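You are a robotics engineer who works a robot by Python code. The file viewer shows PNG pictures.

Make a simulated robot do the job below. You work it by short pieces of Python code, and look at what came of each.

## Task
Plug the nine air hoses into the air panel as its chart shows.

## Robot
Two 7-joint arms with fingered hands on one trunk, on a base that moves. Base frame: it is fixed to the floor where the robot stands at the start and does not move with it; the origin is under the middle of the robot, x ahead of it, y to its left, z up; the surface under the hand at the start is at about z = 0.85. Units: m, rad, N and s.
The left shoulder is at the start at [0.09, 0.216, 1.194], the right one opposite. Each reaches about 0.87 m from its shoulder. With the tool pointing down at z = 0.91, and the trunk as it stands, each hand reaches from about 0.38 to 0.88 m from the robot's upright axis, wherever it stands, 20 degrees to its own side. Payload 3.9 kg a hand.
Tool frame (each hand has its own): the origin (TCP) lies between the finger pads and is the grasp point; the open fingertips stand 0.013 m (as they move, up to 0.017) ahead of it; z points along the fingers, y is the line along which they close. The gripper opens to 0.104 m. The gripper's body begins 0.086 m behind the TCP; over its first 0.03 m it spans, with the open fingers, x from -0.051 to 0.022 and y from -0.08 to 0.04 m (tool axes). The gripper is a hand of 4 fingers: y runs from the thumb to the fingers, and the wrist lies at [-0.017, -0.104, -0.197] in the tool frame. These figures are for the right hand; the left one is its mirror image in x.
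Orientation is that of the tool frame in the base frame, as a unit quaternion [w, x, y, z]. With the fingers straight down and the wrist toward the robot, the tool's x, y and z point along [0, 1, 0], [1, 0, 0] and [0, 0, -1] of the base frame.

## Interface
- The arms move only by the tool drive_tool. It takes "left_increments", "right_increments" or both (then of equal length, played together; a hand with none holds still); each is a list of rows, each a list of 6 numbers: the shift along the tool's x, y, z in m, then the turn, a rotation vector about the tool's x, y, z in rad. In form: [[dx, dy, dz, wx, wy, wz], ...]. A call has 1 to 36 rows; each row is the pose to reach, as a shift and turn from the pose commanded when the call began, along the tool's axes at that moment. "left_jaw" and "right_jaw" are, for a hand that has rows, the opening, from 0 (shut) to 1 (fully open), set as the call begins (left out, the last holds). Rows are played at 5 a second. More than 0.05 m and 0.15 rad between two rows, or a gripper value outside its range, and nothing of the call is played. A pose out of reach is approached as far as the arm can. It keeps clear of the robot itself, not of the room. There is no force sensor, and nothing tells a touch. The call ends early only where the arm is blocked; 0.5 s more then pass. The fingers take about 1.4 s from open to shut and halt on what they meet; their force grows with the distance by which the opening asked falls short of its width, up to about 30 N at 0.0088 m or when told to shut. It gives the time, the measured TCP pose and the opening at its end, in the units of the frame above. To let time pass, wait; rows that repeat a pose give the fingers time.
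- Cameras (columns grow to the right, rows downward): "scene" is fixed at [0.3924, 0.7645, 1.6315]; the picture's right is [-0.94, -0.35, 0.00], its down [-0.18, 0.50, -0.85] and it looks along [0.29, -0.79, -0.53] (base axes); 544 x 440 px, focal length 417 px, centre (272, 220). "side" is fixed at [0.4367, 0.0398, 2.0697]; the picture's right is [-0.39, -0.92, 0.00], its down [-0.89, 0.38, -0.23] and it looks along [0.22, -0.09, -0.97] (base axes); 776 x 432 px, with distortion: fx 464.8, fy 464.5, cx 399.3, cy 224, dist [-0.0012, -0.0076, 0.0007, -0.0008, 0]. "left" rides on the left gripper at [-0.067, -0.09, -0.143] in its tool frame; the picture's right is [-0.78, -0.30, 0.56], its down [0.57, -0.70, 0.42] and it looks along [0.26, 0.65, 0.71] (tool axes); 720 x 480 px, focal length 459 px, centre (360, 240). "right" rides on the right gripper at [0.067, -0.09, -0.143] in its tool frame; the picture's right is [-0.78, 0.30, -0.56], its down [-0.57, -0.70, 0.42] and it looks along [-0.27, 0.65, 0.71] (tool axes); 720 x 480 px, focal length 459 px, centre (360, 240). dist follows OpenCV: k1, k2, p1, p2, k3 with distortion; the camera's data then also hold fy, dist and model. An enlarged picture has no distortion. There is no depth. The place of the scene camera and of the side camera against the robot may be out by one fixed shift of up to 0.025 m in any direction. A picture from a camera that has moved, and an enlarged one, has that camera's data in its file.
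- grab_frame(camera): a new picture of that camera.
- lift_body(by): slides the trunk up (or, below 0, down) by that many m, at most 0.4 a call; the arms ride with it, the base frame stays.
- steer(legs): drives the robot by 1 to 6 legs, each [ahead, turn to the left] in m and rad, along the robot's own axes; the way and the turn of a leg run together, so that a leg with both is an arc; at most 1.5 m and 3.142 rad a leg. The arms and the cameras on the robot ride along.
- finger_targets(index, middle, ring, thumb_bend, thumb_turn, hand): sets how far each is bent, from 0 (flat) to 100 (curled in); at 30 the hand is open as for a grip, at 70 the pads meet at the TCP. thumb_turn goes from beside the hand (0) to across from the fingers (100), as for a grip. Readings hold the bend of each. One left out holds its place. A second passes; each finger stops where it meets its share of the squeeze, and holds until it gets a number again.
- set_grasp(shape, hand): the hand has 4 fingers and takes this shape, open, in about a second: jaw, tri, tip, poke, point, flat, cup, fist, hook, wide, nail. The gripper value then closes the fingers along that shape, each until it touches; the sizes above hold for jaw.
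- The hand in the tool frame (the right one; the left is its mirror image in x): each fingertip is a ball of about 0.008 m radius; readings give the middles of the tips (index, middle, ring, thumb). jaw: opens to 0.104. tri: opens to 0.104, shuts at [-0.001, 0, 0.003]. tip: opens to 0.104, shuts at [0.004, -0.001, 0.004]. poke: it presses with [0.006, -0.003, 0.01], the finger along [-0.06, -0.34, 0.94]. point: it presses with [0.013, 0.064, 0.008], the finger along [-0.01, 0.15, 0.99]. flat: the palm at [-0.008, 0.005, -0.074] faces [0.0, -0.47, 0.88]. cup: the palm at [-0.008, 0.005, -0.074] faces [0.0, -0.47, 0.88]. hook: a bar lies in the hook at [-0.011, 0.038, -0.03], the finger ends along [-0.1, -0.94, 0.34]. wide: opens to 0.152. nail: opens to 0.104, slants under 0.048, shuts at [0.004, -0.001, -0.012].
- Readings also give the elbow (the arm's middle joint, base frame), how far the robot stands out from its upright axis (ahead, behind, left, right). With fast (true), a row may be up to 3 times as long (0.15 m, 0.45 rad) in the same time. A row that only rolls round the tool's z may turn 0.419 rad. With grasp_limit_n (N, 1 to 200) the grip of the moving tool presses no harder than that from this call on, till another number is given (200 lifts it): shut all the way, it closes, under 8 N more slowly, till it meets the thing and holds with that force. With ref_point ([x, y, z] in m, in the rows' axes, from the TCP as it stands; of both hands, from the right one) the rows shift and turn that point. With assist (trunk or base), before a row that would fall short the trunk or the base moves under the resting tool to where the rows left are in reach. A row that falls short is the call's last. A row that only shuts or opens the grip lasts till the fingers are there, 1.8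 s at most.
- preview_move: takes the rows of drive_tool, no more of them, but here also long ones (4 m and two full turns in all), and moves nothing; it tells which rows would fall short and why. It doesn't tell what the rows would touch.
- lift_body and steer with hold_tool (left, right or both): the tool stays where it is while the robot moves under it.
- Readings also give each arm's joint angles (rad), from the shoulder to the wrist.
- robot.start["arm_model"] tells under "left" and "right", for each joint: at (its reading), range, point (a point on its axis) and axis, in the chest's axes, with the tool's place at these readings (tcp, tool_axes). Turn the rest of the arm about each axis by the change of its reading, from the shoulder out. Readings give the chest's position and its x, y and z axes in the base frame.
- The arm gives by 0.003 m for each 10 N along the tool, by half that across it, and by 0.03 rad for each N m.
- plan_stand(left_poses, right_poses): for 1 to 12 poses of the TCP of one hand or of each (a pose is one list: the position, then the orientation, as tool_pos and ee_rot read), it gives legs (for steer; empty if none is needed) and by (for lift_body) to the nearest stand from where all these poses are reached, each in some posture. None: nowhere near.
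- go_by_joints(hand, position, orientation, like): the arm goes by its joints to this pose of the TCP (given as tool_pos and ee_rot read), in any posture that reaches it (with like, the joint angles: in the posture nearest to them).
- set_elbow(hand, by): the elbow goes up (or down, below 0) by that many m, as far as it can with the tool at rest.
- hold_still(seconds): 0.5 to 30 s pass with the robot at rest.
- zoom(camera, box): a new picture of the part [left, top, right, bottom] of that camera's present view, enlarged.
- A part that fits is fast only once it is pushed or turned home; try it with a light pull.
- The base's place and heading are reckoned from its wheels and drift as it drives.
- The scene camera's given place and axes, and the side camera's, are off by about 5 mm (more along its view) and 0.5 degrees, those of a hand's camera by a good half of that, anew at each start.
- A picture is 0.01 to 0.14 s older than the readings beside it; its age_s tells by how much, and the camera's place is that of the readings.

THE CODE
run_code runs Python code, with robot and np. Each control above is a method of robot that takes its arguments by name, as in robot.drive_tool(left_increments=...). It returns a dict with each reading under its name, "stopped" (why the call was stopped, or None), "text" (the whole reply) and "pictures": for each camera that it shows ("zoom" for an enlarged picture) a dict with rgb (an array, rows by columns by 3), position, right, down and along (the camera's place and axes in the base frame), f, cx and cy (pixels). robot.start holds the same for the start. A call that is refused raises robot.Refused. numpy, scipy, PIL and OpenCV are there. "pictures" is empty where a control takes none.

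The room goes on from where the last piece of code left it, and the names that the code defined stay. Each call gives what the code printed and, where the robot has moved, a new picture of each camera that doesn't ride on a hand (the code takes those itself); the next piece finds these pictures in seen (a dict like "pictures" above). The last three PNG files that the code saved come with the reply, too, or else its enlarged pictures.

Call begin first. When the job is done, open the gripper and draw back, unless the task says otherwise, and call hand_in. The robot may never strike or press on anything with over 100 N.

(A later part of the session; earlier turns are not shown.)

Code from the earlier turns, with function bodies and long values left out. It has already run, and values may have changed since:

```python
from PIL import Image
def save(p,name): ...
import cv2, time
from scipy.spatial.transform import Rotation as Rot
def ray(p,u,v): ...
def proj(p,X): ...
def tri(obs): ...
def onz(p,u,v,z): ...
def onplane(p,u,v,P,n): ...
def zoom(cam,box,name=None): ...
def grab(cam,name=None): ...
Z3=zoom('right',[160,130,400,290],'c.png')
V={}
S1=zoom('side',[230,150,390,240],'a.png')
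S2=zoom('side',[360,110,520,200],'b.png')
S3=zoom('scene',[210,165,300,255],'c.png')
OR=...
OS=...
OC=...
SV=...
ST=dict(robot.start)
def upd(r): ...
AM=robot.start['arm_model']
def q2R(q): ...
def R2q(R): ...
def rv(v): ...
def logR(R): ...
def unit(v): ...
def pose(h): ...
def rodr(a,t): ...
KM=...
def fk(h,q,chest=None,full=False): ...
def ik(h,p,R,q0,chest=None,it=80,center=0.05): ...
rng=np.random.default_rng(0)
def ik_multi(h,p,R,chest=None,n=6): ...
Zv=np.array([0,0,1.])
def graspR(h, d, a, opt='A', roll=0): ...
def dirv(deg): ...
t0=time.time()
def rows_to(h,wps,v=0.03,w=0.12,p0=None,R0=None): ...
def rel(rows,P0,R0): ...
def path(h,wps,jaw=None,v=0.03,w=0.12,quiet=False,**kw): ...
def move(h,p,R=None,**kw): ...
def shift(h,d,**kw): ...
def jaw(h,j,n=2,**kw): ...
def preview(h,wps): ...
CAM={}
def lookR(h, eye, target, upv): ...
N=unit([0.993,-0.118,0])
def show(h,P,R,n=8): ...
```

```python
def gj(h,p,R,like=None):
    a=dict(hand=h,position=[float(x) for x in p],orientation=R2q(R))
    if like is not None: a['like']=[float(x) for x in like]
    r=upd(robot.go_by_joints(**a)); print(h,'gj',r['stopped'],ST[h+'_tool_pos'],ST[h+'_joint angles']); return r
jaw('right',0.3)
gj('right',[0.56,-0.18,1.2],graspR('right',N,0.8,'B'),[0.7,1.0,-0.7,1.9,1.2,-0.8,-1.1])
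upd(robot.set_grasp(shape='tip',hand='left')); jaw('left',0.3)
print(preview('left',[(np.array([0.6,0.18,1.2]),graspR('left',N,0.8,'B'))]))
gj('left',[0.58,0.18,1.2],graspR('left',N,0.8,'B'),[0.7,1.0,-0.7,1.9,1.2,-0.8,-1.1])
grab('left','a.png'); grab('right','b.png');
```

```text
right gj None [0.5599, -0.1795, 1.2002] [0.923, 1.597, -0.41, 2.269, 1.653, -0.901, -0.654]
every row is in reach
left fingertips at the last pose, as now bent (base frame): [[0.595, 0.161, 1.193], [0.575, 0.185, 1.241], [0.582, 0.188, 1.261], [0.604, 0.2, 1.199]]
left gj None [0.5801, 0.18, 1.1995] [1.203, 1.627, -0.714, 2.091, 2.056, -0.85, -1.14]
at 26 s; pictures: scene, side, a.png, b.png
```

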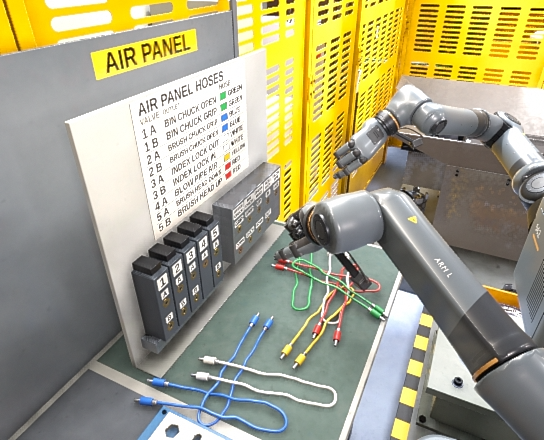

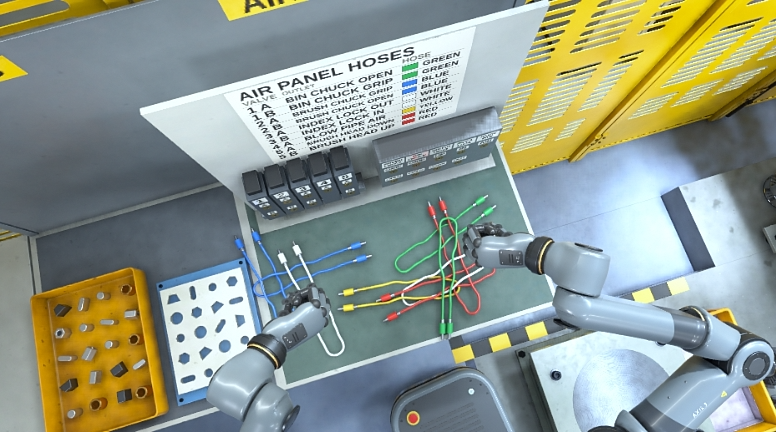

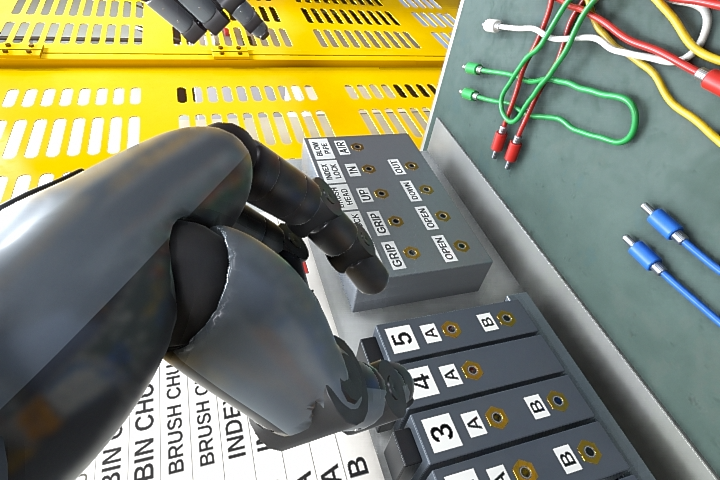

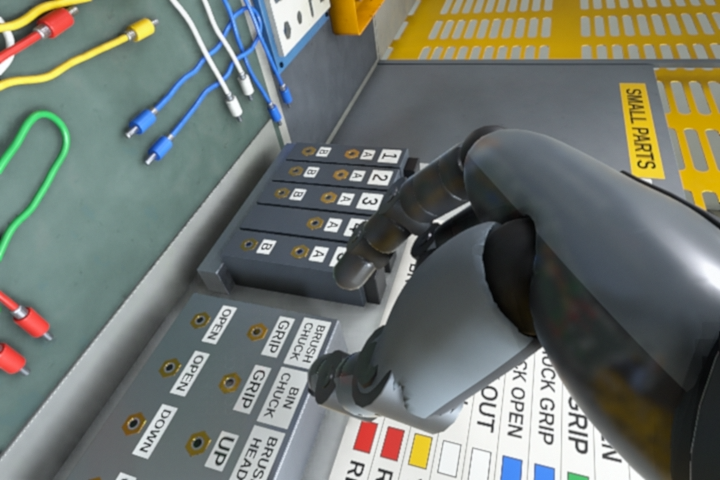

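```python
PORT={}
for k in V: PORT[k]=V[k].copy()
for k in OR: 
    X=onplane(Z3,*OR[k],V['3A'],N); X[2]-=0.004; PORT[k]=X
CORR={c:np.zeros(6) for c in('left','right','side','scene')}
def cor(p,cam,c=None):
    c=CORR[cam] if c is None else c
    M=np.column_stack([p['right'],p['down'],p['along']]); M=Rot.from_matrix(M).as_matrix()
    q=dict(p); q['position']=np.array(p['position'])+M@c[:3]; M2=M@rv(c[3:])
    q['right'],q['down'],q['along']=M2.T; return q
SIZE={'left':(720,480),'right':(720,480),'side':(776,432),'scene':(544,440)}
def zoom_at(cam,full,X,k=6,name=None):
    W,H=SIZE[cam]; u,v=proj(cor(full,cam),X); w,h=W/k,H/k
    if not(0<=u<W and 0<=v<H): return None
    l=min(max(u-w/2,0),W-w); t=min(max(v-h/2,0),H-h)
    return zoom(cam,[l,t,l+w,t+h],name)
def find_hex(p,uv,rpx):
    img=np.asarray(p['rgb']).astype('uint8'); b=cv2.GaussianBlur(img,(0,0),1.2).astype(int)
    m=((b[...,0]-b[...,2]>18)&(b[...,1]-b[...,2]>8)).astype('uint8')
    m=cv2.morphologyEx(m,cv2.MORPH_CLOSE,np.ones((5,5),'uint8'))
    cs,hi=cv2.findContours(m,cv2.RETR_CCOMP,cv2.CHAIN_APPROX_NONE)
    best=None
    for i,c in enumerate(cs):
        if hi[0][i][3]<0 or len(c)<20: continue
        (x,y),(a,bb),an=cv2.fitEllipse(c); A=cv2.contourArea(c)
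        if not(0.6*rpx<max(a,bb)/2<1.5*rpx) or abs(A/(np.pi*a*bb/4)-1)>0.08: continue
        d=np.hypot(x-uv[0],y-uv[1])
        if d<5*rpx and(best is None or d<best[0]): best=(d,x+0.5,y+0.5,a,bb,an)
    return best
def det_ports(cam,keys=None,k=3,dbg=None):
    full=grab(cam); out=[]; W,H=SIZE[cam]; todo=list(keys or PORT); tiles=[]
    while todo:
        k0=todo[0]; z=zoom_at(cam,full,PORT[k0],k)
        if z is None: todo.pop(0); continue
        zc=cor(z,cam)
        for kk in list(todo):
            uv=proj(zc,PORT[kk]); dist=(PORT[kk]-zc['position'])@zc['along']; rpx=0.0052*z['f']/dist
            if kk==k0 or(3*rpx<uv[0]<W-3*rpx and 3*rpx<uv[1]<H-3*rpx):
                todo.remove(kk); b=find_hex(z,uv,rpx)
                if b:
                    out.append((cam,kk,{a:c for a,c in z.items() if a!='rgb'},b[1],b[2],max(b[3],b[4])*dist/z['f']))
                    im=np.asarray(z['rgb']).astype('uint8').copy(); cv2.ellipse(im,((b[1]-.5,b[2]-.5),(b[3],b[4]),b[5]),(255,0,0),1)
                    tiles.append(cv2.getRectSubPix(im,(100,100),(b[1],b[2])))
    if dbg and tiles:
        while len(tiles)%6: tiles.append(np.zeros((100,100,3),'uint8'))
        Image.fromarray(np.vstack([np.hstack(tiles[i:i+6]) for i in range(0,len(tiles),6)])).save(dbg)
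    return out
t0=time.time()
o1=det_ports('left',dbg='a.png'); o2=det_ports('right',dbg='b.png')
for o in o1+o2: print(o[0],o[1],np.round(proj(o[2],PORT[o[1]])-o[3:5],1),round(o[5]*1000,1))
print(time.time()-t0)
zoom_at('left',grab('left'),PORT['3B'],6,'c.png');
```

```text
left 2B [-11.6  -1.9] 13.2
left 3B [-7.6 -1.4] 12.7
left 5A [-6.2 -0.4] 11.1
left 5B [-9.6 -0.9] 11.4
left BRC_GRIP [-5.5  0.7] 10.4
left BRC_OPEN [-7.8  1.2] 10.7
left BIN_GRIP [-3.7  1.5] 10.5
left BIN_OPEN [-6.1  1.5] 10.6
left UP [-3.8  1.9] 10.4
left DOWN [-6.2  2. ] 10.5
left IN [-2.5  1.7] 10.0
left OUT [-3.7  1.9] 10.4
left AIR [-1.3  1.8] 10.1
right 1A [-6.8  9.7] 8.8
right 1B [-7.3  9. ] 9.2
right 2A [-5.9 10.3] 9.5
right 2B [-6.   9.9] 10.0
right 3A [-5.6 10.9] 9.8
right 3B [-7.9 11.3] 10.3
right 4A [-4.  11.2] 10.0
right 5A [-5.7 13.1] 10.7
right 5B [-4.9 13.1] 11.2
right BRC_OPEN [-4.3 16.4] 11.8
right BIN_GRIP [-5.3 17.5] 11.9
right BIN_OPEN [-5.2 18. ] 12.4
right UP [-3.8 19.9] 12.5
right DOWN [-3.7 21.1] 12.9
8.449115753173828
at 26 s; pictures: a.png, b.png, c.png
```

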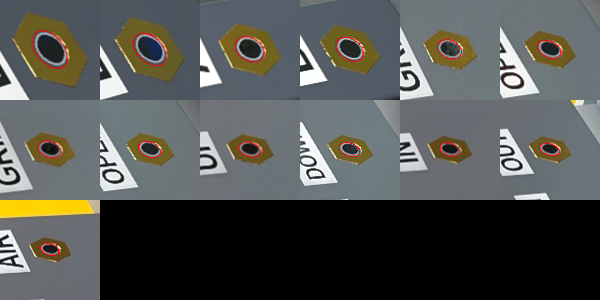

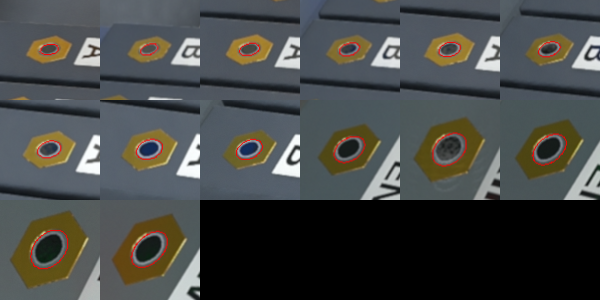

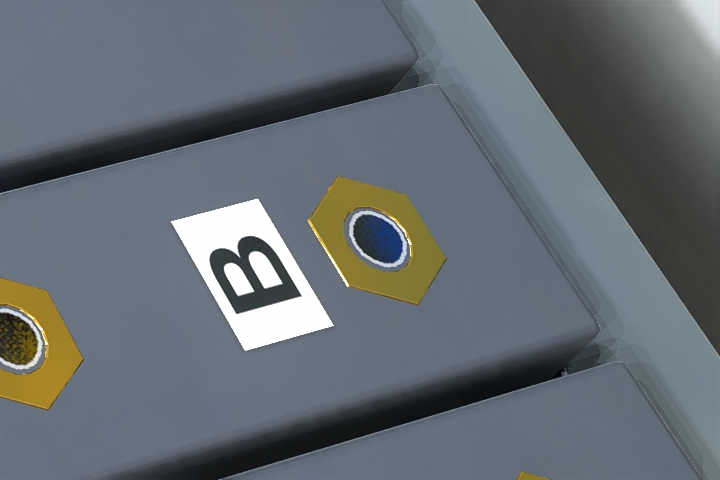

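```python
OBS=o1+o2
HOME={'left':(np.array([0.52,0.36,1.2]),graspR('left',N,0.8,'B')),'right':(np.array([0.5,-0.38,1.2]),graspR('right',N,0.8,'B'))}
move('right',*HOME['right'],v=0.04)
for P,yaw,a,roll in [([0.68,0.22,1.12],-7,0.8,0),([0.70,0.12,1.06],5,0.9,0),([0.66,0.25,1.10],-20,0.5,0.4),([0.68,0.05,1.10],10,0.8,0.6),([0.68,-0.08,1.08],-7,0.9,0),([0.66,0.15,1.05],25,1.0,-0.2),([0.64,0.28,1.12],-7,0.2,0)]:
    move('left',P,graspR('left',dirv(yaw),a,'B',roll),v=0.04,w=0.14)
    o=det_ports('left'); OBS+=o; print(len(o))
move('left',*HOME['left'],v=0.04);
```

```text
right at [ 0.4978 -0.3781  1.2009] err 3.0mm 0.004rad w 0.0302 q [1.138, 2.286, -0.857, 2.063, 2.709, -0.852, -1.693]
left at [0.6796 0.217  1.1208] err 3.1mm 0.008rad w 0.0304 q [1.171, 1.368, -0.85, 1.717, 2.026, -0.86, -1.44]
17
left at [0.7026 0.1198 1.0625] err 3.6mm 0.008rad w 0.0304 q [1.168, 1.194, -1.101, 1.899, 1.105, -0.555, -0.592]
12
left at [0.6587 0.2511 1.0981] err 2.6mm 0.009rad w 0.0304 q [1.408, 1.285, -1.058, 1.613, 1.902, -1.293, -1.525]
2
left at [0.6801 0.0518 1.0992] err 2.0mm 0.009rad w 0.0304 q [1.637, 0.81, -1.339, 1.688, 1.18, -1.269, -0.571]
12
left at [ 0.6814 -0.0831  1.0801] err 3.4mm 0.009rad w 0.0304 q [1.368, 0.763, -1.189, 1.726, 1.038, -0.63, -0.538]
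7
left at [0.6584 0.1507 1.0528] err 3.3mm 0.004rad w 0.0306 q [0.707, 1.152, -0.841, 2.112, 0.188, -0.731, 0.141]
8
left at [0.6395 0.2815 1.121 ] err 1.9mm 0.007rad w 0.0306 q [1.372, 1.187, -0.887, 1.23, 2.143, -1.576, -1.307]
3
left at [0.5197 0.3573 1.198 ] err 3.4mm 0.013rad w 0.0306 q [1.065, 2.105, -0.766, 1.899, 2.747, -1.03, -1.857]
at 41 s; pictures: scene, side, 105_zoom.png, 106_zoom.png, 107_zoom.png
```

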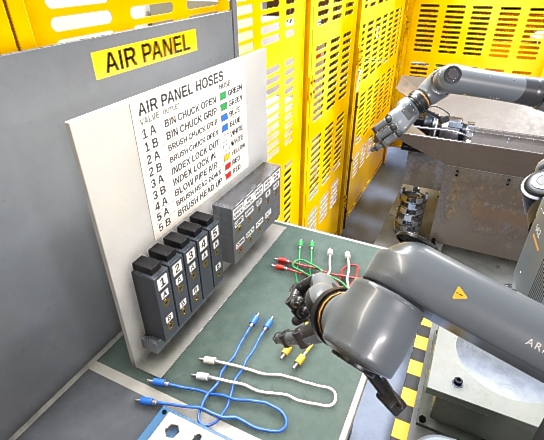

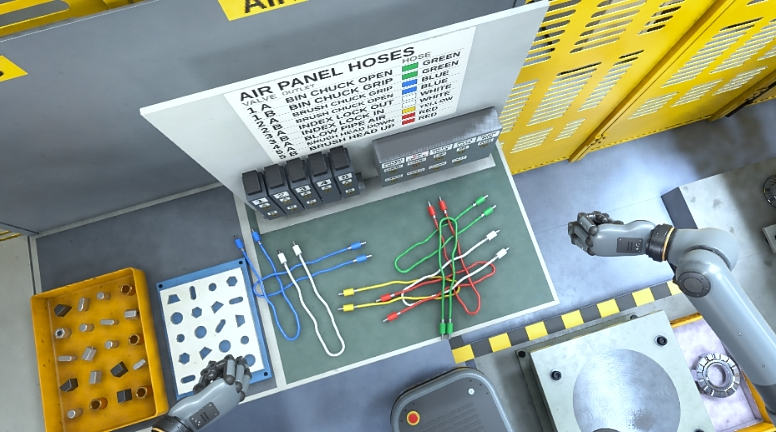

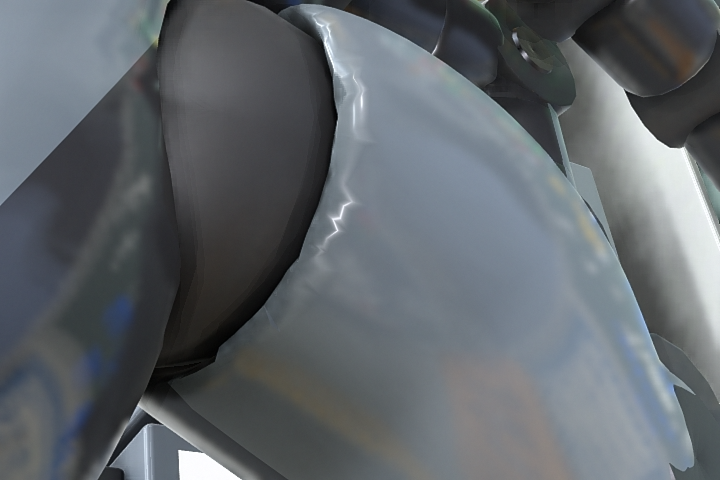

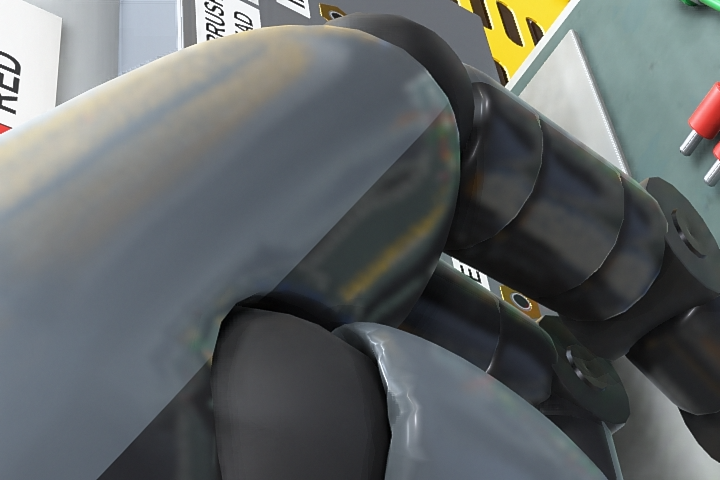

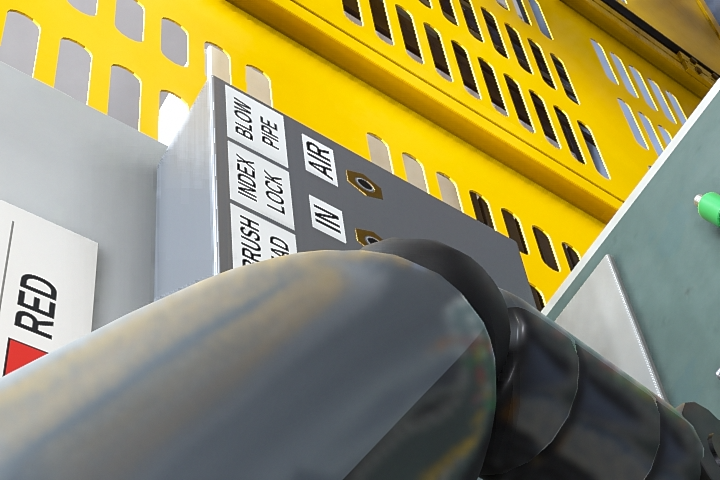

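```python
for P,yaw,a,roll in [([0.62,-0.34,1.12],-7,0.8,0),([0.66,-0.22,1.06],-19,0.9,0),([0.60,-0.33,1.10],6,0.5,-0.4),([0.65,-0.15,1.10],-24,0.8,-0.6),([0.68,0.02,1.08],-7,0.9,0),([0.62,-0.2,1.05],-35,1.0,0.2),([0.60,-0.30,1.12],-7,0.2,0)]:
    move('right',P,graspR('right',dirv(yaw),a,'B',roll),v=0.04,w=0.14)
    o=det_ports('right'); OBS+=o; print(len(o))
move('right',*HOME['right'],v=0.04)
from scipy.optimize import least_squares
keys=list(PORT)
def ba(OBS,cams):
    def unpack(x): return {k:x[3*i:3*i+3] for i,k in enumerate(keys)},{c:x[54+6*j:60+6*j] for j,c in enumerate(cams)}
    def res(x):
        P,C=unpack(x); r=[]; cache={}
        for cam,k,p,u,v,_ in OBS:
            key=(cam,tuple(p['position']),tuple(p['along']))
            if key not in cache: cache[key]=cor(p,cam,C[cam])
            q=dict(cache[key]); q['f'],q['cx'],q['cy']=p['f'],p['cx'],p['cy']
            d=np.linalg.norm(P[k]-q['position'])
            r+=list((proj(q,P[k])-[u,v])*d/p['f']*1000)
        for c in cams: r+=list(C[c][:3]/(0.01 if c in('left','right') else 0.05))+list(C[c][3:]/0.02)
        return np.array(r)
    x0=np.r_[np.concatenate([PORT[k] for k in keys]),np.concatenate([CORR[c] for c in cams])]
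    s=least_squares(res,x0,loss='soft_l1',f_scale=0.5,x_scale=0.001)
    return unpack(s.x)+(s.fun[:2*len(OBS)].reshape(-1,2),)
P,C,rr=ba(OBS,['left','right'])
print(C, 'rms mm',np.sqrt((rr**2).mean()), np.abs(rr).max())
for k in keys: print(k,P[k],sum(o[1]==k for o in OBS))
```

```text
right at [ 0.624  -0.3444  1.1159] err 7.2mm 0.006rad w 0.0302 q [1.007, 1.78, -0.836, 1.899, 2.183, -0.695, -1.44]
14
right at [ 0.6575 -0.2203  1.0621] err 3.3mm 0.005rad w 0.0302 q [0.942, 1.466, -0.974, 2.114, 0.848, -0.579, -0.269]
12
right at [ 0.5986 -0.3269  1.0994] err 3.5mm 0.010rad w 0.0302 q [1.239, 1.581, -0.937, 1.862, 1.892, -1.236, -1.328]
2
right at [ 0.6508 -0.1513  1.1026] err 3.0mm 0.011rad w 0.0302 q [1.513, 1.018, -1.234, 1.866, 1.114, -1.426, -0.422]
11
right at [0.6783 0.0209 1.0762] err 4.3mm 0.009rad w 0.0302 q [1.267, 0.857, -1.143, 1.861, 0.752, -0.798, -0.236]
6
right at [ 0.6224 -0.2006  1.0499] err 2.5mm 0.009rad w 0.0302 q [0.642, 1.323, -0.852, 2.239, 0.061, -0.848, 0.384]
9
right at [ 0.6008 -0.2999  1.1216] err 1.8mm 0.006rad w 0.0302 q [1.232, 1.431, -0.824, 1.562, 2.155, -1.375, -1.04]
3
right at [ 0.4995 -0.3809  1.1975] err 2.7mm 0.006rad w 0.0302 q [1.173, 2.281, -0.894, 2.073, 2.676, -0.846, -1.681]
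{'left': array([-0.0035,  0.0026, -0.0031,  0.004 ,  0.0008, -0.0018]), 'right': array([ 0.0024,  0.0013, -0.0094, -0.0004, -0.0015, -0.0039])} rms mm 1.84891637450311 26.224124385470773
1A [0.8383 0.2186 1.0217] 5
1B [0.8355 0.22   0.9524] 10
2A [0.8295 0.1695 1.0229] 5
2B [0.8292 0.1694 0.9525] 10
3A [0.8226 0.1191 1.0227] 5
3B [0.8238 0.1198 0.9522] 9
4A [0.8178 0.0696 1.0225] 7
5A [0.8126 0.0202 1.0221] 9
5B [0.8124 0.0201 0.952 ] 11
BRC_GRIP [ 0.7996 -0.0943  1.0221] 6
BRC_OPEN [ 0.7994 -0.0942  0.952 ] 9
BIN_GRIP [ 0.793 -0.152  1.022] 8
BIN_OPEN [ 0.7929 -0.1519  0.9519] 10
UP [ 0.7865 -0.2098  1.0217] 7
DOWN [ 0.7863 -0.2096  0.9518] 10
IN [ 0.7799 -0.2674  1.0218] 7
OUT [ 0.7798 -0.2673  0.9517] 9
AIR [ 0.7733 -0.3243  1.0209] 8
at 55 s; pictures: scene, side, 156_zoom.png, 157_zoom.png, 158_zoom.png
```

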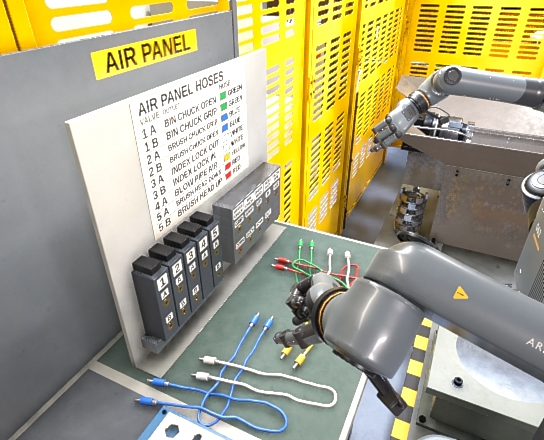

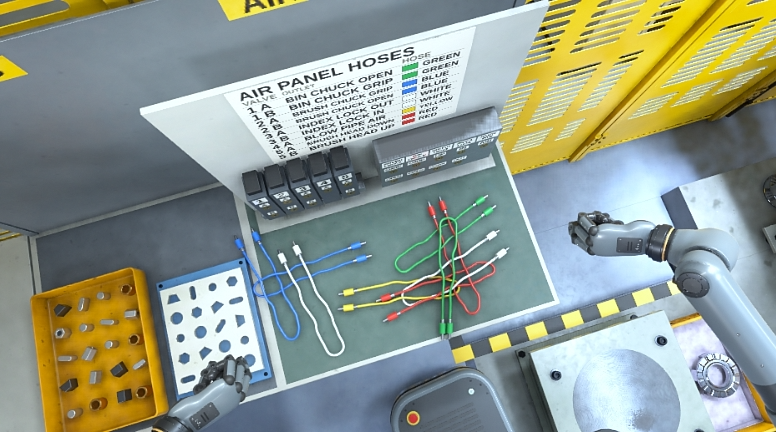

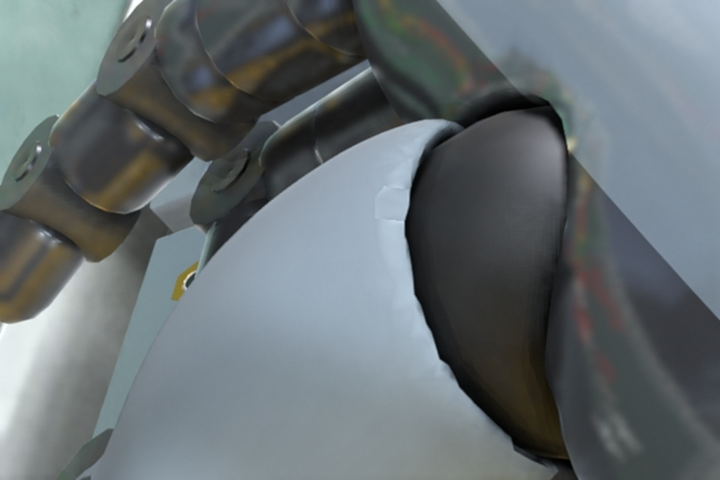

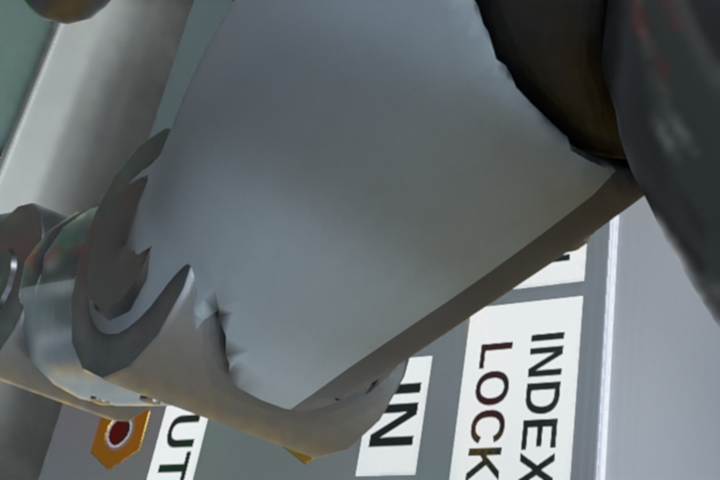

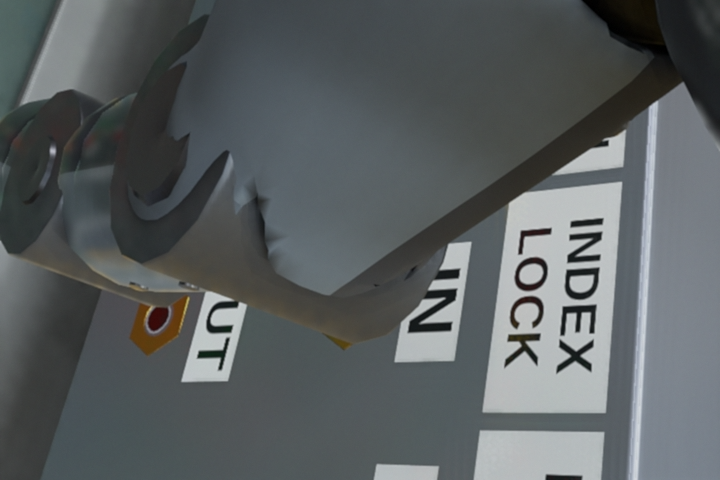

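```python
good=[o for o,r in zip(OBS,rr) if np.linalg.norm(r)<1.6]
print(len(OBS),len(good))
COL={'1A':(0,0,1),'1B':(0,0,0),'2A':(0,1,1),'2B':(0,1,0),'3A':(0,2,1),'3B':(0,2,0),'4A':(0,3,1),'5A':(0,4,1),'5B':(0,4,0),'BRC_GRIP':(1,0,1),'BRC_OPEN':(1,0,0),'BIN_GRIP':(1,1,1),'BIN_OPEN':(1,1,0),'UP':(1,2,1),'DOWN':(1,2,0),'IN':(1,3,1),'OUT':(1,3,0),'AIR':(1,4,1)}
def grid(g):
    yaw=g[3]; n=np.array([np.cos(yaw),np.sin(yaw),0]); t=np.array([np.sin(yaw),-np.cos(yaw),0])
    return {k:g[:3]+t*(c*g[4] if b==0 else g[6]+c*g[5])+Zv*g[7]*r+n*g[8]*b for k,(b,c,r) in COL.items()}
G=np.array([0.8355,0.22,0.952,-0.114,0.05,0.058,0.316,0.07,0])
def ba2(OBS,cams):
    def res(x):
        P=grid(x[:9]); C={c:x[9+6*j:15+6*j] for j,c in enumerate(cams)}; r=[]; cache={}
        for cam,k,p,u,v,_ in OBS:
            key=(cam,tuple(p['position']),tuple(p['along']))
            if key not in cache: cache[key]=cor(p,cam,C[cam])
            q=dict(cache[key]); q['f'],q['cx'],q['cy']=p['f'],p['cx'],p['cy']
            d=np.linalg.norm(P[k]-q['position'])
            r+=list((proj(q,P[k])-[u,v])*d/p['f']*1000)
        for c in cams: r+=list(C[c][:3]/(0.01 if c in('left','right') else 0.05))+list(C[c][3:]/0.02)
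        return np.array(r)
    s=least_squares(res,np.r_[G,np.concatenate([CORR[c] for c in cams])],loss='soft_l1',f_scale=0.4,x_scale=0.001)
    return s.x[:9],{c:s.x[9+6*j:15+6*j] for j,c in enumerate(cams)},s.fun[:2*len(OBS)].reshape(-1,2)
G,C,r2=ba2(good,['left','right'])
print(G,C,np.sqrt((r2**2).mean()))
from collections import defaultdict
vw=defaultdict(list)
for o,r in zip(good,r2): vw[(o[0],tuple(np.round(o[2]['position'],3)))].append(r)
for k,v in vw.items(): print(k[0],len(v),np.mean(v,0),np.std(v,0))
CORR.update(C); PORT=grid(G)
Image.new('RGB',(8,8)).save('a.png')
```

```text
145 109
[ 0.8366  0.219   0.9521 -0.1143  0.0502  0.0581  0.3159  0.0701 -0.    ] {'left': array([-0.0039,  0.0034, -0.0027,  0.0043,  0.0006, -0.002 ]), 'right': array([ 0.003 ,  0.0018, -0.0091, -0.0015, -0.0021, -0.0039])} 0.5885618617570099
left 13 [-0.0986  0.0953] [0.1517 0.1709]
right 13 [-0.2667  0.1076] [0.4236 0.1039]
left 8 [ 1.1719 -0.5726] [0.1539 0.0937]
left 12 [-0.0447  0.1968] [0.1003 0.2843]
left 1 [ 0.7229 -1.1939] [0. 0.]
left 6 [-1.8372 -0.1872] [0.1738 0.1809]
left 2 [ 1.0833 -0.9013] [0.0274 0.2076]
left 7 [-0.0303  0.477 ] [0.5648 0.144 ]
right 14 [ 0.2476 -0.0642] [0.2648 0.1277]
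right 5 [-1.2908  0.2363] [0.1456 0.2244]
right 1 [-1.5158  2.2952] [0. 0.]
right 10 [0.0408 0.0444] [0.2544 0.0974]
right 6 [-0.1016 -0.405 ] [0.329  0.6073]
right 9 [ 0.1685 -0.0885] [0.1401 0.0833]
right 2 [ 0.4778 -0.4312] [0.1226 0.012 ]
at 55 s; pictures: a.png
```

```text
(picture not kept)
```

```python
def hold(s=0.5): return upd(robot.hold_still(seconds=s))
def resid(o):
    return np.array([(proj(cor(p,cam),PORT[k])-[u,v])*np.linalg.norm(PORT[k]-p['position'])/p['f']*1000 for cam,k,p,u,v,_ in o])
move('left',[0.68,0.22,1.12],graspR('left',dirv(-7),0.8,'B',0),v=0.04,w=0.14)
for i in range(4):
    o=det_ports('left',['2B','3B','5B','OUT']); print(ST['t'],ST['left_tool_pos'],ST['left_ee_rot'],o[0][2]['position'],resid(o).mean(0), ST['chest position'])
    hold(0.5)
Image.new('RGB',(8,8)).save('a.png')
```

```text
left at [0.6816 0.2225 1.1225] err 3.9mm 0.005rad w 0.0306 q [1.197, 1.388, -0.878, 1.71, 2.054, -0.85, -1.459]
57.6 [0.6816, 0.2225, 1.1225] [0.024, 0.919, -0.055, 0.391] [0.5447 0.3321 1.174 ] [ 0.4432 -0.2508] [0.0, 0.0007, 1.1687]
58.1 [0.6815, 0.222, 1.1224] [0.024, 0.919, -0.056, 0.391] [0.5446 0.3317 1.1739] [ 0.3663 -0.2446] [0.0, 0.0005, 1.1687]
58.6 [0.6809, 0.2224, 1.1226] [0.024, 0.919, -0.056, 0.391] [0.5447 0.3316 1.174 ] [ 0.4781 -0.3283] [0.0, 0.0004, 1.1687]
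59.1 [0.6809, 0.2224, 1.1226] [0.024, 0.919, -0.056, 0.391] [0.5447 0.3316 1.174 ] [ 0.4624 -0.292 ] [0.0, 0.0004, 1.1687]
at 60 s; pictures: scene, side, a.png
```

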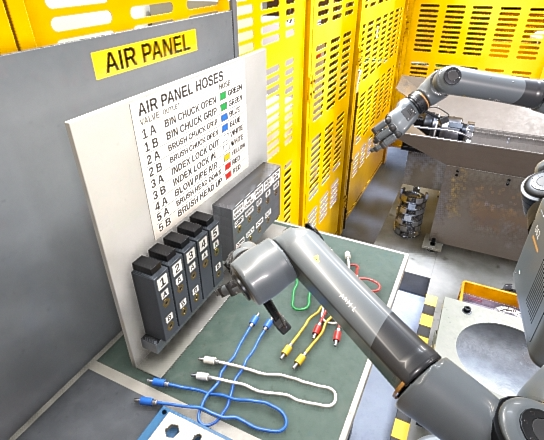

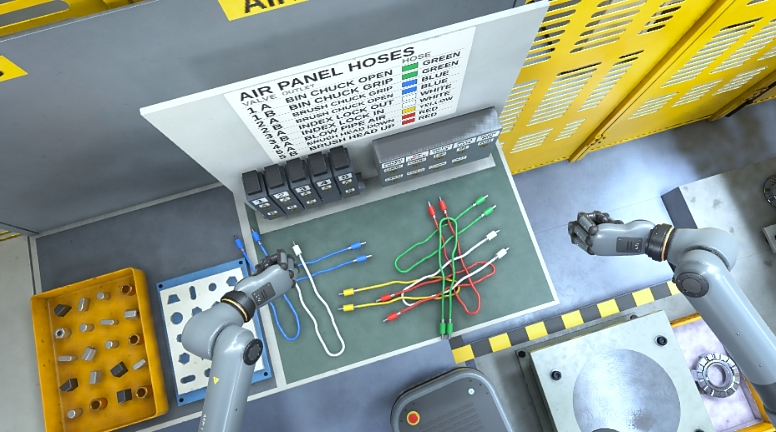

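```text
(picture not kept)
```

```python
OB2=[]
def view(h,P,yaw,a,roll):
    move(h,P,graspR(h,dirv(yaw),a,'B',roll),v=0.04,w=0.14,quiet=True); hold(1.0)
    o=det_ports(h); 
    if o:
        r=resid(o); med=np.median(r,0); o=[x for x,e in zip(o,r) if np.linalg.norm(e-med)<1.2]; print(h,len(r),len(o),med)
    return o
for P,yaw,a,roll in [([0.68,0.22,1.12],-7,0.8,0),([0.70,0.12,1.06],5,0.9,0),([0.72,0.22,1.08],-7,0.9,0.5),([0.68,0.05,1.14],10,0.8,0.7),([0.70,-0.08,1.08],-7,0.9,0),([0.72,0.15,1.05],25,1.0,-0.2),([0.70,0.26,1.20],10,0.45,0),([0.75,0.12,1.03],-7,0.8,0)]:
    OB2+=view('left',P,yaw,a,roll)
move('left',*HOME['left'],v=0.04,quiet=True)
for P,yaw,a,roll in [([0.62,-0.34,1.12],-7,0.8,0),([0.66,-0.22,1.06],-19,0.9,0),([0.67,-0.3,1.08],-7,0.9,-0.5),([0.65,-0.15,1.14],-24,0.8,-0.7),([0.70,0.02,1.08],-7,0.9,0),([0.68,-0.2,1.05],-35,1.0,0.2),([0.64,-0.33,1.20],-24,0.45,0),([0.715,-0.2,1.03],-7,0.8,0)]:
    OB2+=view('right',P,yaw,a,roll)
move('right',*HOME['right'],v=0.04,quiet=True)
G,C,r2=ba2(OB2,['left','right'])
print(G,C,np.sqrt((r2**2).mean()))
vw=defaultdict(list)
for o,r in zip(OB2,r2): vw[(o[0],tuple(np.round(o[2]['position'],3)))].append(r)
for k,v in vw.items(): print(k[0],len(v),np.mean(v,0),np.std(v,0))
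Image.new('RGB',(8,8)).save('a.png')
```

```text
left 17 17 [ 0.5468 -0.0999]
left 13 13 [-0.1496 -1.0525]
left 12 6 [-1.1956 -1.7684]
left at [0.6844 0.0487 1.1429] err 5.4mm 0.008rad w 0.0306 q [1.735, 0.744, -1.337, 1.576, 1.257, -1.381, -0.665]
left 14 14 [ 0.7166 -0.283 ]
left 8 8 [ 0.4498 -2.2686]
left 7 7 [-0.3656 -0.1643]
left 16 16 [0.4936 0.4132]
left at [0.7503 0.1241 1.0322] err 4.7mm 0.006rad w 0.0306 q [1.166, 0.977, -0.944, 1.491, 1.724, -0.745, -1.375]
left 11 11 [ 0.4767 -1.6946]
left at [0.5218 0.3552 1.2027] err 5.8mm 0.005rad w 0.0306 q [0.848, 2.136, -0.574, 1.868, 2.831, -1.021, -1.913]
right 15 15 [-0.3769 -0.9067]
right 12 12 [-0.5626 -0.0403]
right 10 7 [-1.9042  1.8666]
right 14 11 [-0.877   0.4449]
right at [0.6967 0.0193 1.0825] err 4.2mm 0.002rad w 0.0302 q [1.272, 0.822, -1.115, 1.787, 0.794, -0.787, -0.298]
right 6 6 [0.3597 0.6076]
right 9 8 [-0.0221  0.9799]
right at [ 0.6372 -0.3305  1.1951] err 5.7mm 0.008rad w 0.0302 q [1.216, 1.497, -0.705, 1.665, 1.854, -1.206, -0.777]
right 15 15 [-1.0036 -0.2463]
right 11 10 [0.0592 0.8724]
[ 0.8367  0.2185  0.9519 -0.1102  0.0502  0.0581  0.3156  0.0701  0.0002] {'left': array([-0.0031,  0.0003, -0.0021, -0.0026, -0.001 , -0.0032]), 'right': array([ 0.003 ,  0.0056, -0.0055,  0.0053, -0.0033, -0.0044])} 0.49349993638436124
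left 17 [0.4842 0.1777] [0.1924 0.2953]
left 13 [-0.3136 -0.2635] [0.1665 0.4044]
left 6 [-1.0051 -1.097 ] [0.0722 0.1304]
left 14 [-0.1042  0.4437] [0.1112 0.2961]
left 8 [ 0.0014 -0.292 ] [0.2751 0.3502]
left 7 [-0.72    0.3636] [0.3047 0.4167]
left 16 [0.1457 0.212 ] [0.214  0.3471]
left 11 [ 0.3464 -0.4423] [0.1571 0.1917]
right 15 [ 0.0654 -0.271 ] [0.1754 0.2592]
right 12 [-0.133 -0.553] [0.0834 0.1374]
right 7 [-0.6171  1.6462] [0.1255 0.2051]
right 11 [ 0.1637 -0.0019] [0.1854 0.4068]
right 6 [-0.177   0.4019] [0.1686 0.0978]
right 8 [-0.166  -0.1667] [0.141  0.2313]
right 15 [0.0733 0.1298] [0.1237 0.2114]
right 10 [0.5924 0.1667] [0.3571 0.0871]
at 108 s; pictures: scene, side, a.png
```

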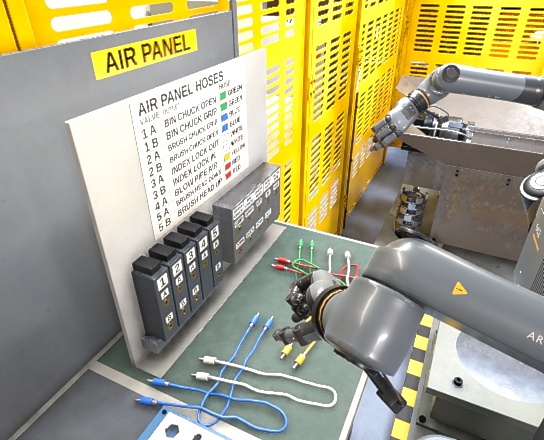

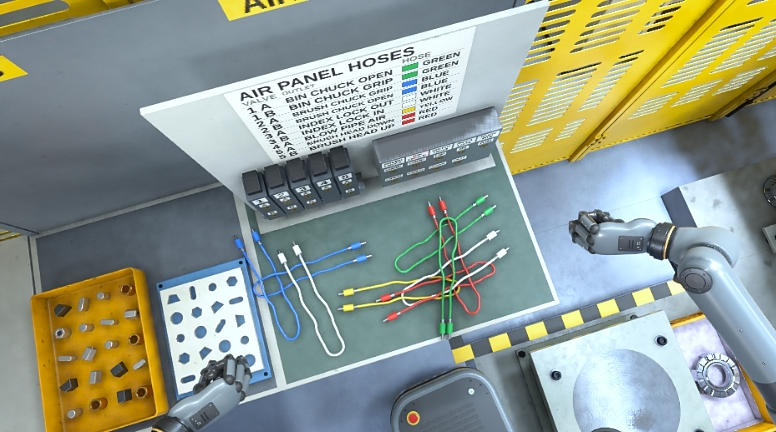

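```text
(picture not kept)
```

```python
G,C,r2=ba2(OB2+good,['left','right']); print(G,C,np.sqrt((r2**2).mean()))
CORR.update(C); PORT=grid(G)
N=np.array([np.cos(G[3]),np.sin(G[3]),0]); T=np.cross(Zv,N)
move('left',[0.45,0.45,1.05],graspR('left',N,0.8,'B'),v=0.04); hold(0.5)
man=[('side',k,S1,*SV[k],0) for k in SV]+[('side',k,S2,*OS[k],0) for k in OS]+[('scene',k,S3,*OC[k],0) for k in OC]
def fitcam(cam,obs,pts):
    def res(c):
        r=[]
        for (p,u,v),X in zip(obs,pts): r+=list((proj(cor(p,cam,c),X)-[u,v])*np.linalg.norm(X-p['position'])/p['f']*1000/0.5)
        return np.r_[r,c[:3]/0.02,c[3:]/0.009]
    s=least_squares(res,CORR[cam],loss='soft_l1',x_scale=0.001); return s.x,s.fun[:-6].reshape(-1,2)*0.5
for cam in('side','scene'):
    m=[o for o in man if o[0]==cam]; CORR[cam],r=fitcam(cam,[o[2:5] for o in m],[PORT[o[1]] for o in m]); print(cam,CORR[cam],r.std())
FO={}
for cam,nm in(('side','a.png'),('scene','b.png')):
    o=det_ports(cam,k=6,dbg=nm); FO[cam]=o; print(len(o),resid(o).T)
```

```text
[ 0.8368  0.2186  0.9518 -0.1114  0.0502  0.0581  0.3158  0.0702  0.0001] {'left': array([-0.0032,  0.0011, -0.0023, -0.0006, -0.0009, -0.0025]), 'right': array([ 0.0032,  0.0039, -0.0074,  0.0013, -0.0037, -0.0046])} 0.66112837352954
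left at [0.4488 0.452  1.0506] err 2.4mm 0.004rad w 0.0306 q [1.319, 2.267, -1.485, 1.925, 2.882, -1.03, -2.414]
side [ 0.0005 -0.0084 -0.0219 -0.0035 -0.0056  0.0002] 0.268616385846021
scene [-0.0055 -0.0179 -0.0133 -0.0017  0.0059  0.0095] 0.11976172214231673
18 [[-0.3935 -0.6845 -0.3436 -0.3582 -0.2507 -0.2802 -0.2231  0.0289  0.069  -0.2603  0.947  -0.3395 -2.4494 -0.3972 -0.4409 -0.2985 -0.2054 -0.1524]
 [ 0.3843  0.4092  0.3142  0.2732  0.3869  0.4318  0.3935  0.2882  0.2283  0.1948 23.834   0.1553 24.7946  0.2819  0.2597  0.2936  0.2241  0.2014]]
16 [[ 1.5231  1.4684  1.4231  1.3712  1.2414  1.2634  1.0128  0.9027  0.8609  0.3089  0.5174  0.4486  0.3738  0.4636  0.4329  0.2501]
 [-0.5357 -1.0913 -0.6284 -0.8447 -0.246  -0.7002 -0.2345 -0.2199 -0.4468 -0.0169  0.0516 -0.0163 -0.197   0.3751 -0.2764  0.7019]]
at 110 s; pictures: scene, side, a.png, b.png
```

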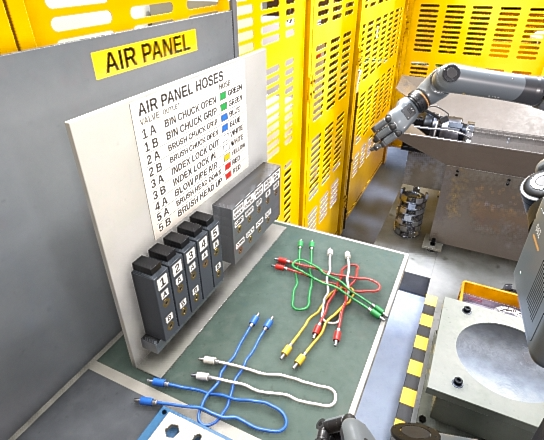

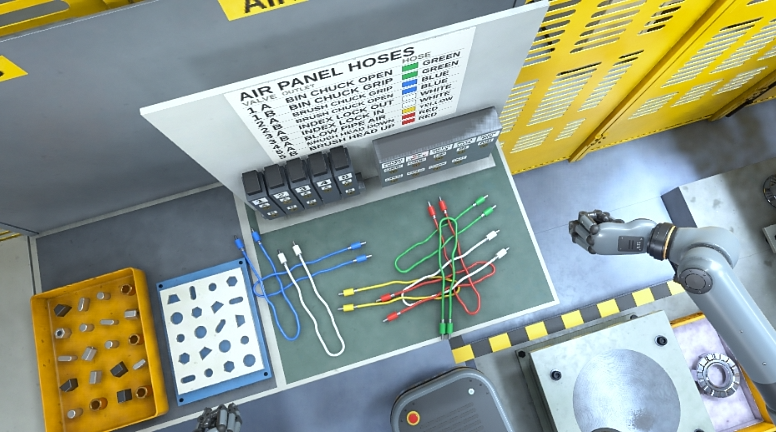

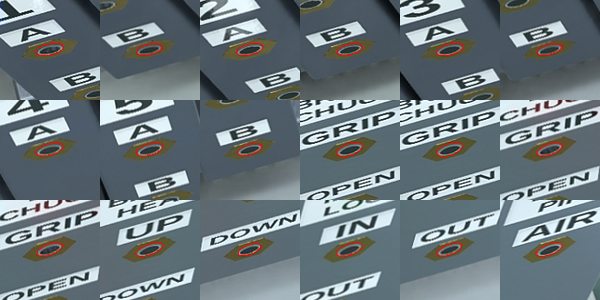

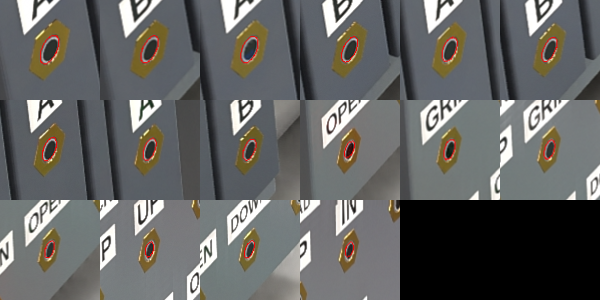

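```python
for cam in('side','scene'):
    m=[o for o,r in zip(FO[cam],resid(FO[cam])) if np.linalg.norm(r)<3]; CORR[cam],r=fitcam(cam,[o[2:5] for o in m],[PORT[o[1]] for o in m]); print(cam,CORR[cam],r.std())
FULL={c:grab(c) for c in('side','scene')}
sd=cor(FULL['side'],'side'); sc=cor(FULL['scene'],'scene')
pl={'W1a':((283,259),(203,376)),'W1b':((297,250),(209,360)),'B1a':((240,244),(146,401)),'B1b':((257,238),(159,382)),'B2a':((356,246),(255,320)),'B2b':((361,259),(269,324)),'Ya':((349,292),(287,350)),'Yb':((349,308),(300,360)),'R1a':((386,298),(318,329)),'R1b':((392,317),(336,335)),'G1a':((443,328),(378,314)),'W2a':((492,235),(331,253)),'W2b':((502,253),(347,254)),'G2a':((479,201),(301,242)),'G2b':((489,211),(313,244)),'R2a':((432,211),(279,266)),'R2b':((443,206),(283,261))}
PL={}
for k,(a,b) in pl.items():
    X,e=tri([(sd,*a),(sc,*b)]); PL[k]=X; print(k,X,e)
c=(PL['W1a']+PL['W1b'])/2
zoom_at('side',FULL['side'],c,6,'a.png'); zoom_at('scene',FULL['scene'],c,6,'b.png');
```

```text
side [ 0.0012 -0.0074 -0.0221 -0.0028 -0.0064 -0.0001] 0.12122835066407998
scene [-0.0049 -0.0162 -0.008  -0.0005  0.0056  0.0101] 0.12242944066753643
W1a [0.7464 0.2539 0.8607] [0.9, 0.9]
W1b [0.7539 0.2107 0.8612] [0.4, 0.4]
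B1a [0.8318 0.3477 0.8582] [1.0, 1.0]
B1b [0.8294 0.2997 0.8605] [1.8, 1.8]
B2a [0.7    0.0605 0.863 ] [0.6, 0.6]
B2b [0.6618 0.0614 0.8628] [0.8, 0.8]
Ya [0.5935 0.1235 0.8613] [0.5, 0.5]
Yb [0.556  0.1392 0.8589] [0.4, 0.4]
R1a [0.54   0.04   0.8664] [0.8, 0.8]
R1b [0.4912 0.0448 0.867 ] [1.6, 1.6]
G1a [ 0.409  -0.0657  0.862 ] [3.3, 3.3]
W2a [ 0.5825 -0.2902  0.8576] [1.8, 1.8]
W2b [ 0.5296 -0.291   0.8655] [1.1, 1.1]
G2a [ 0.6813 -0.2946  0.8738] [0.5, 0.5]
G2b [ 0.6461 -0.3103  0.8638] [1.2, 1.2]
R2a [ 0.7103 -0.1667  0.8641] [1.5, 1.5]
R2b [ 0.711  -0.2017  0.8576] [0.2, 0.2]
at 110 s; pictures: a.png, b.png
```

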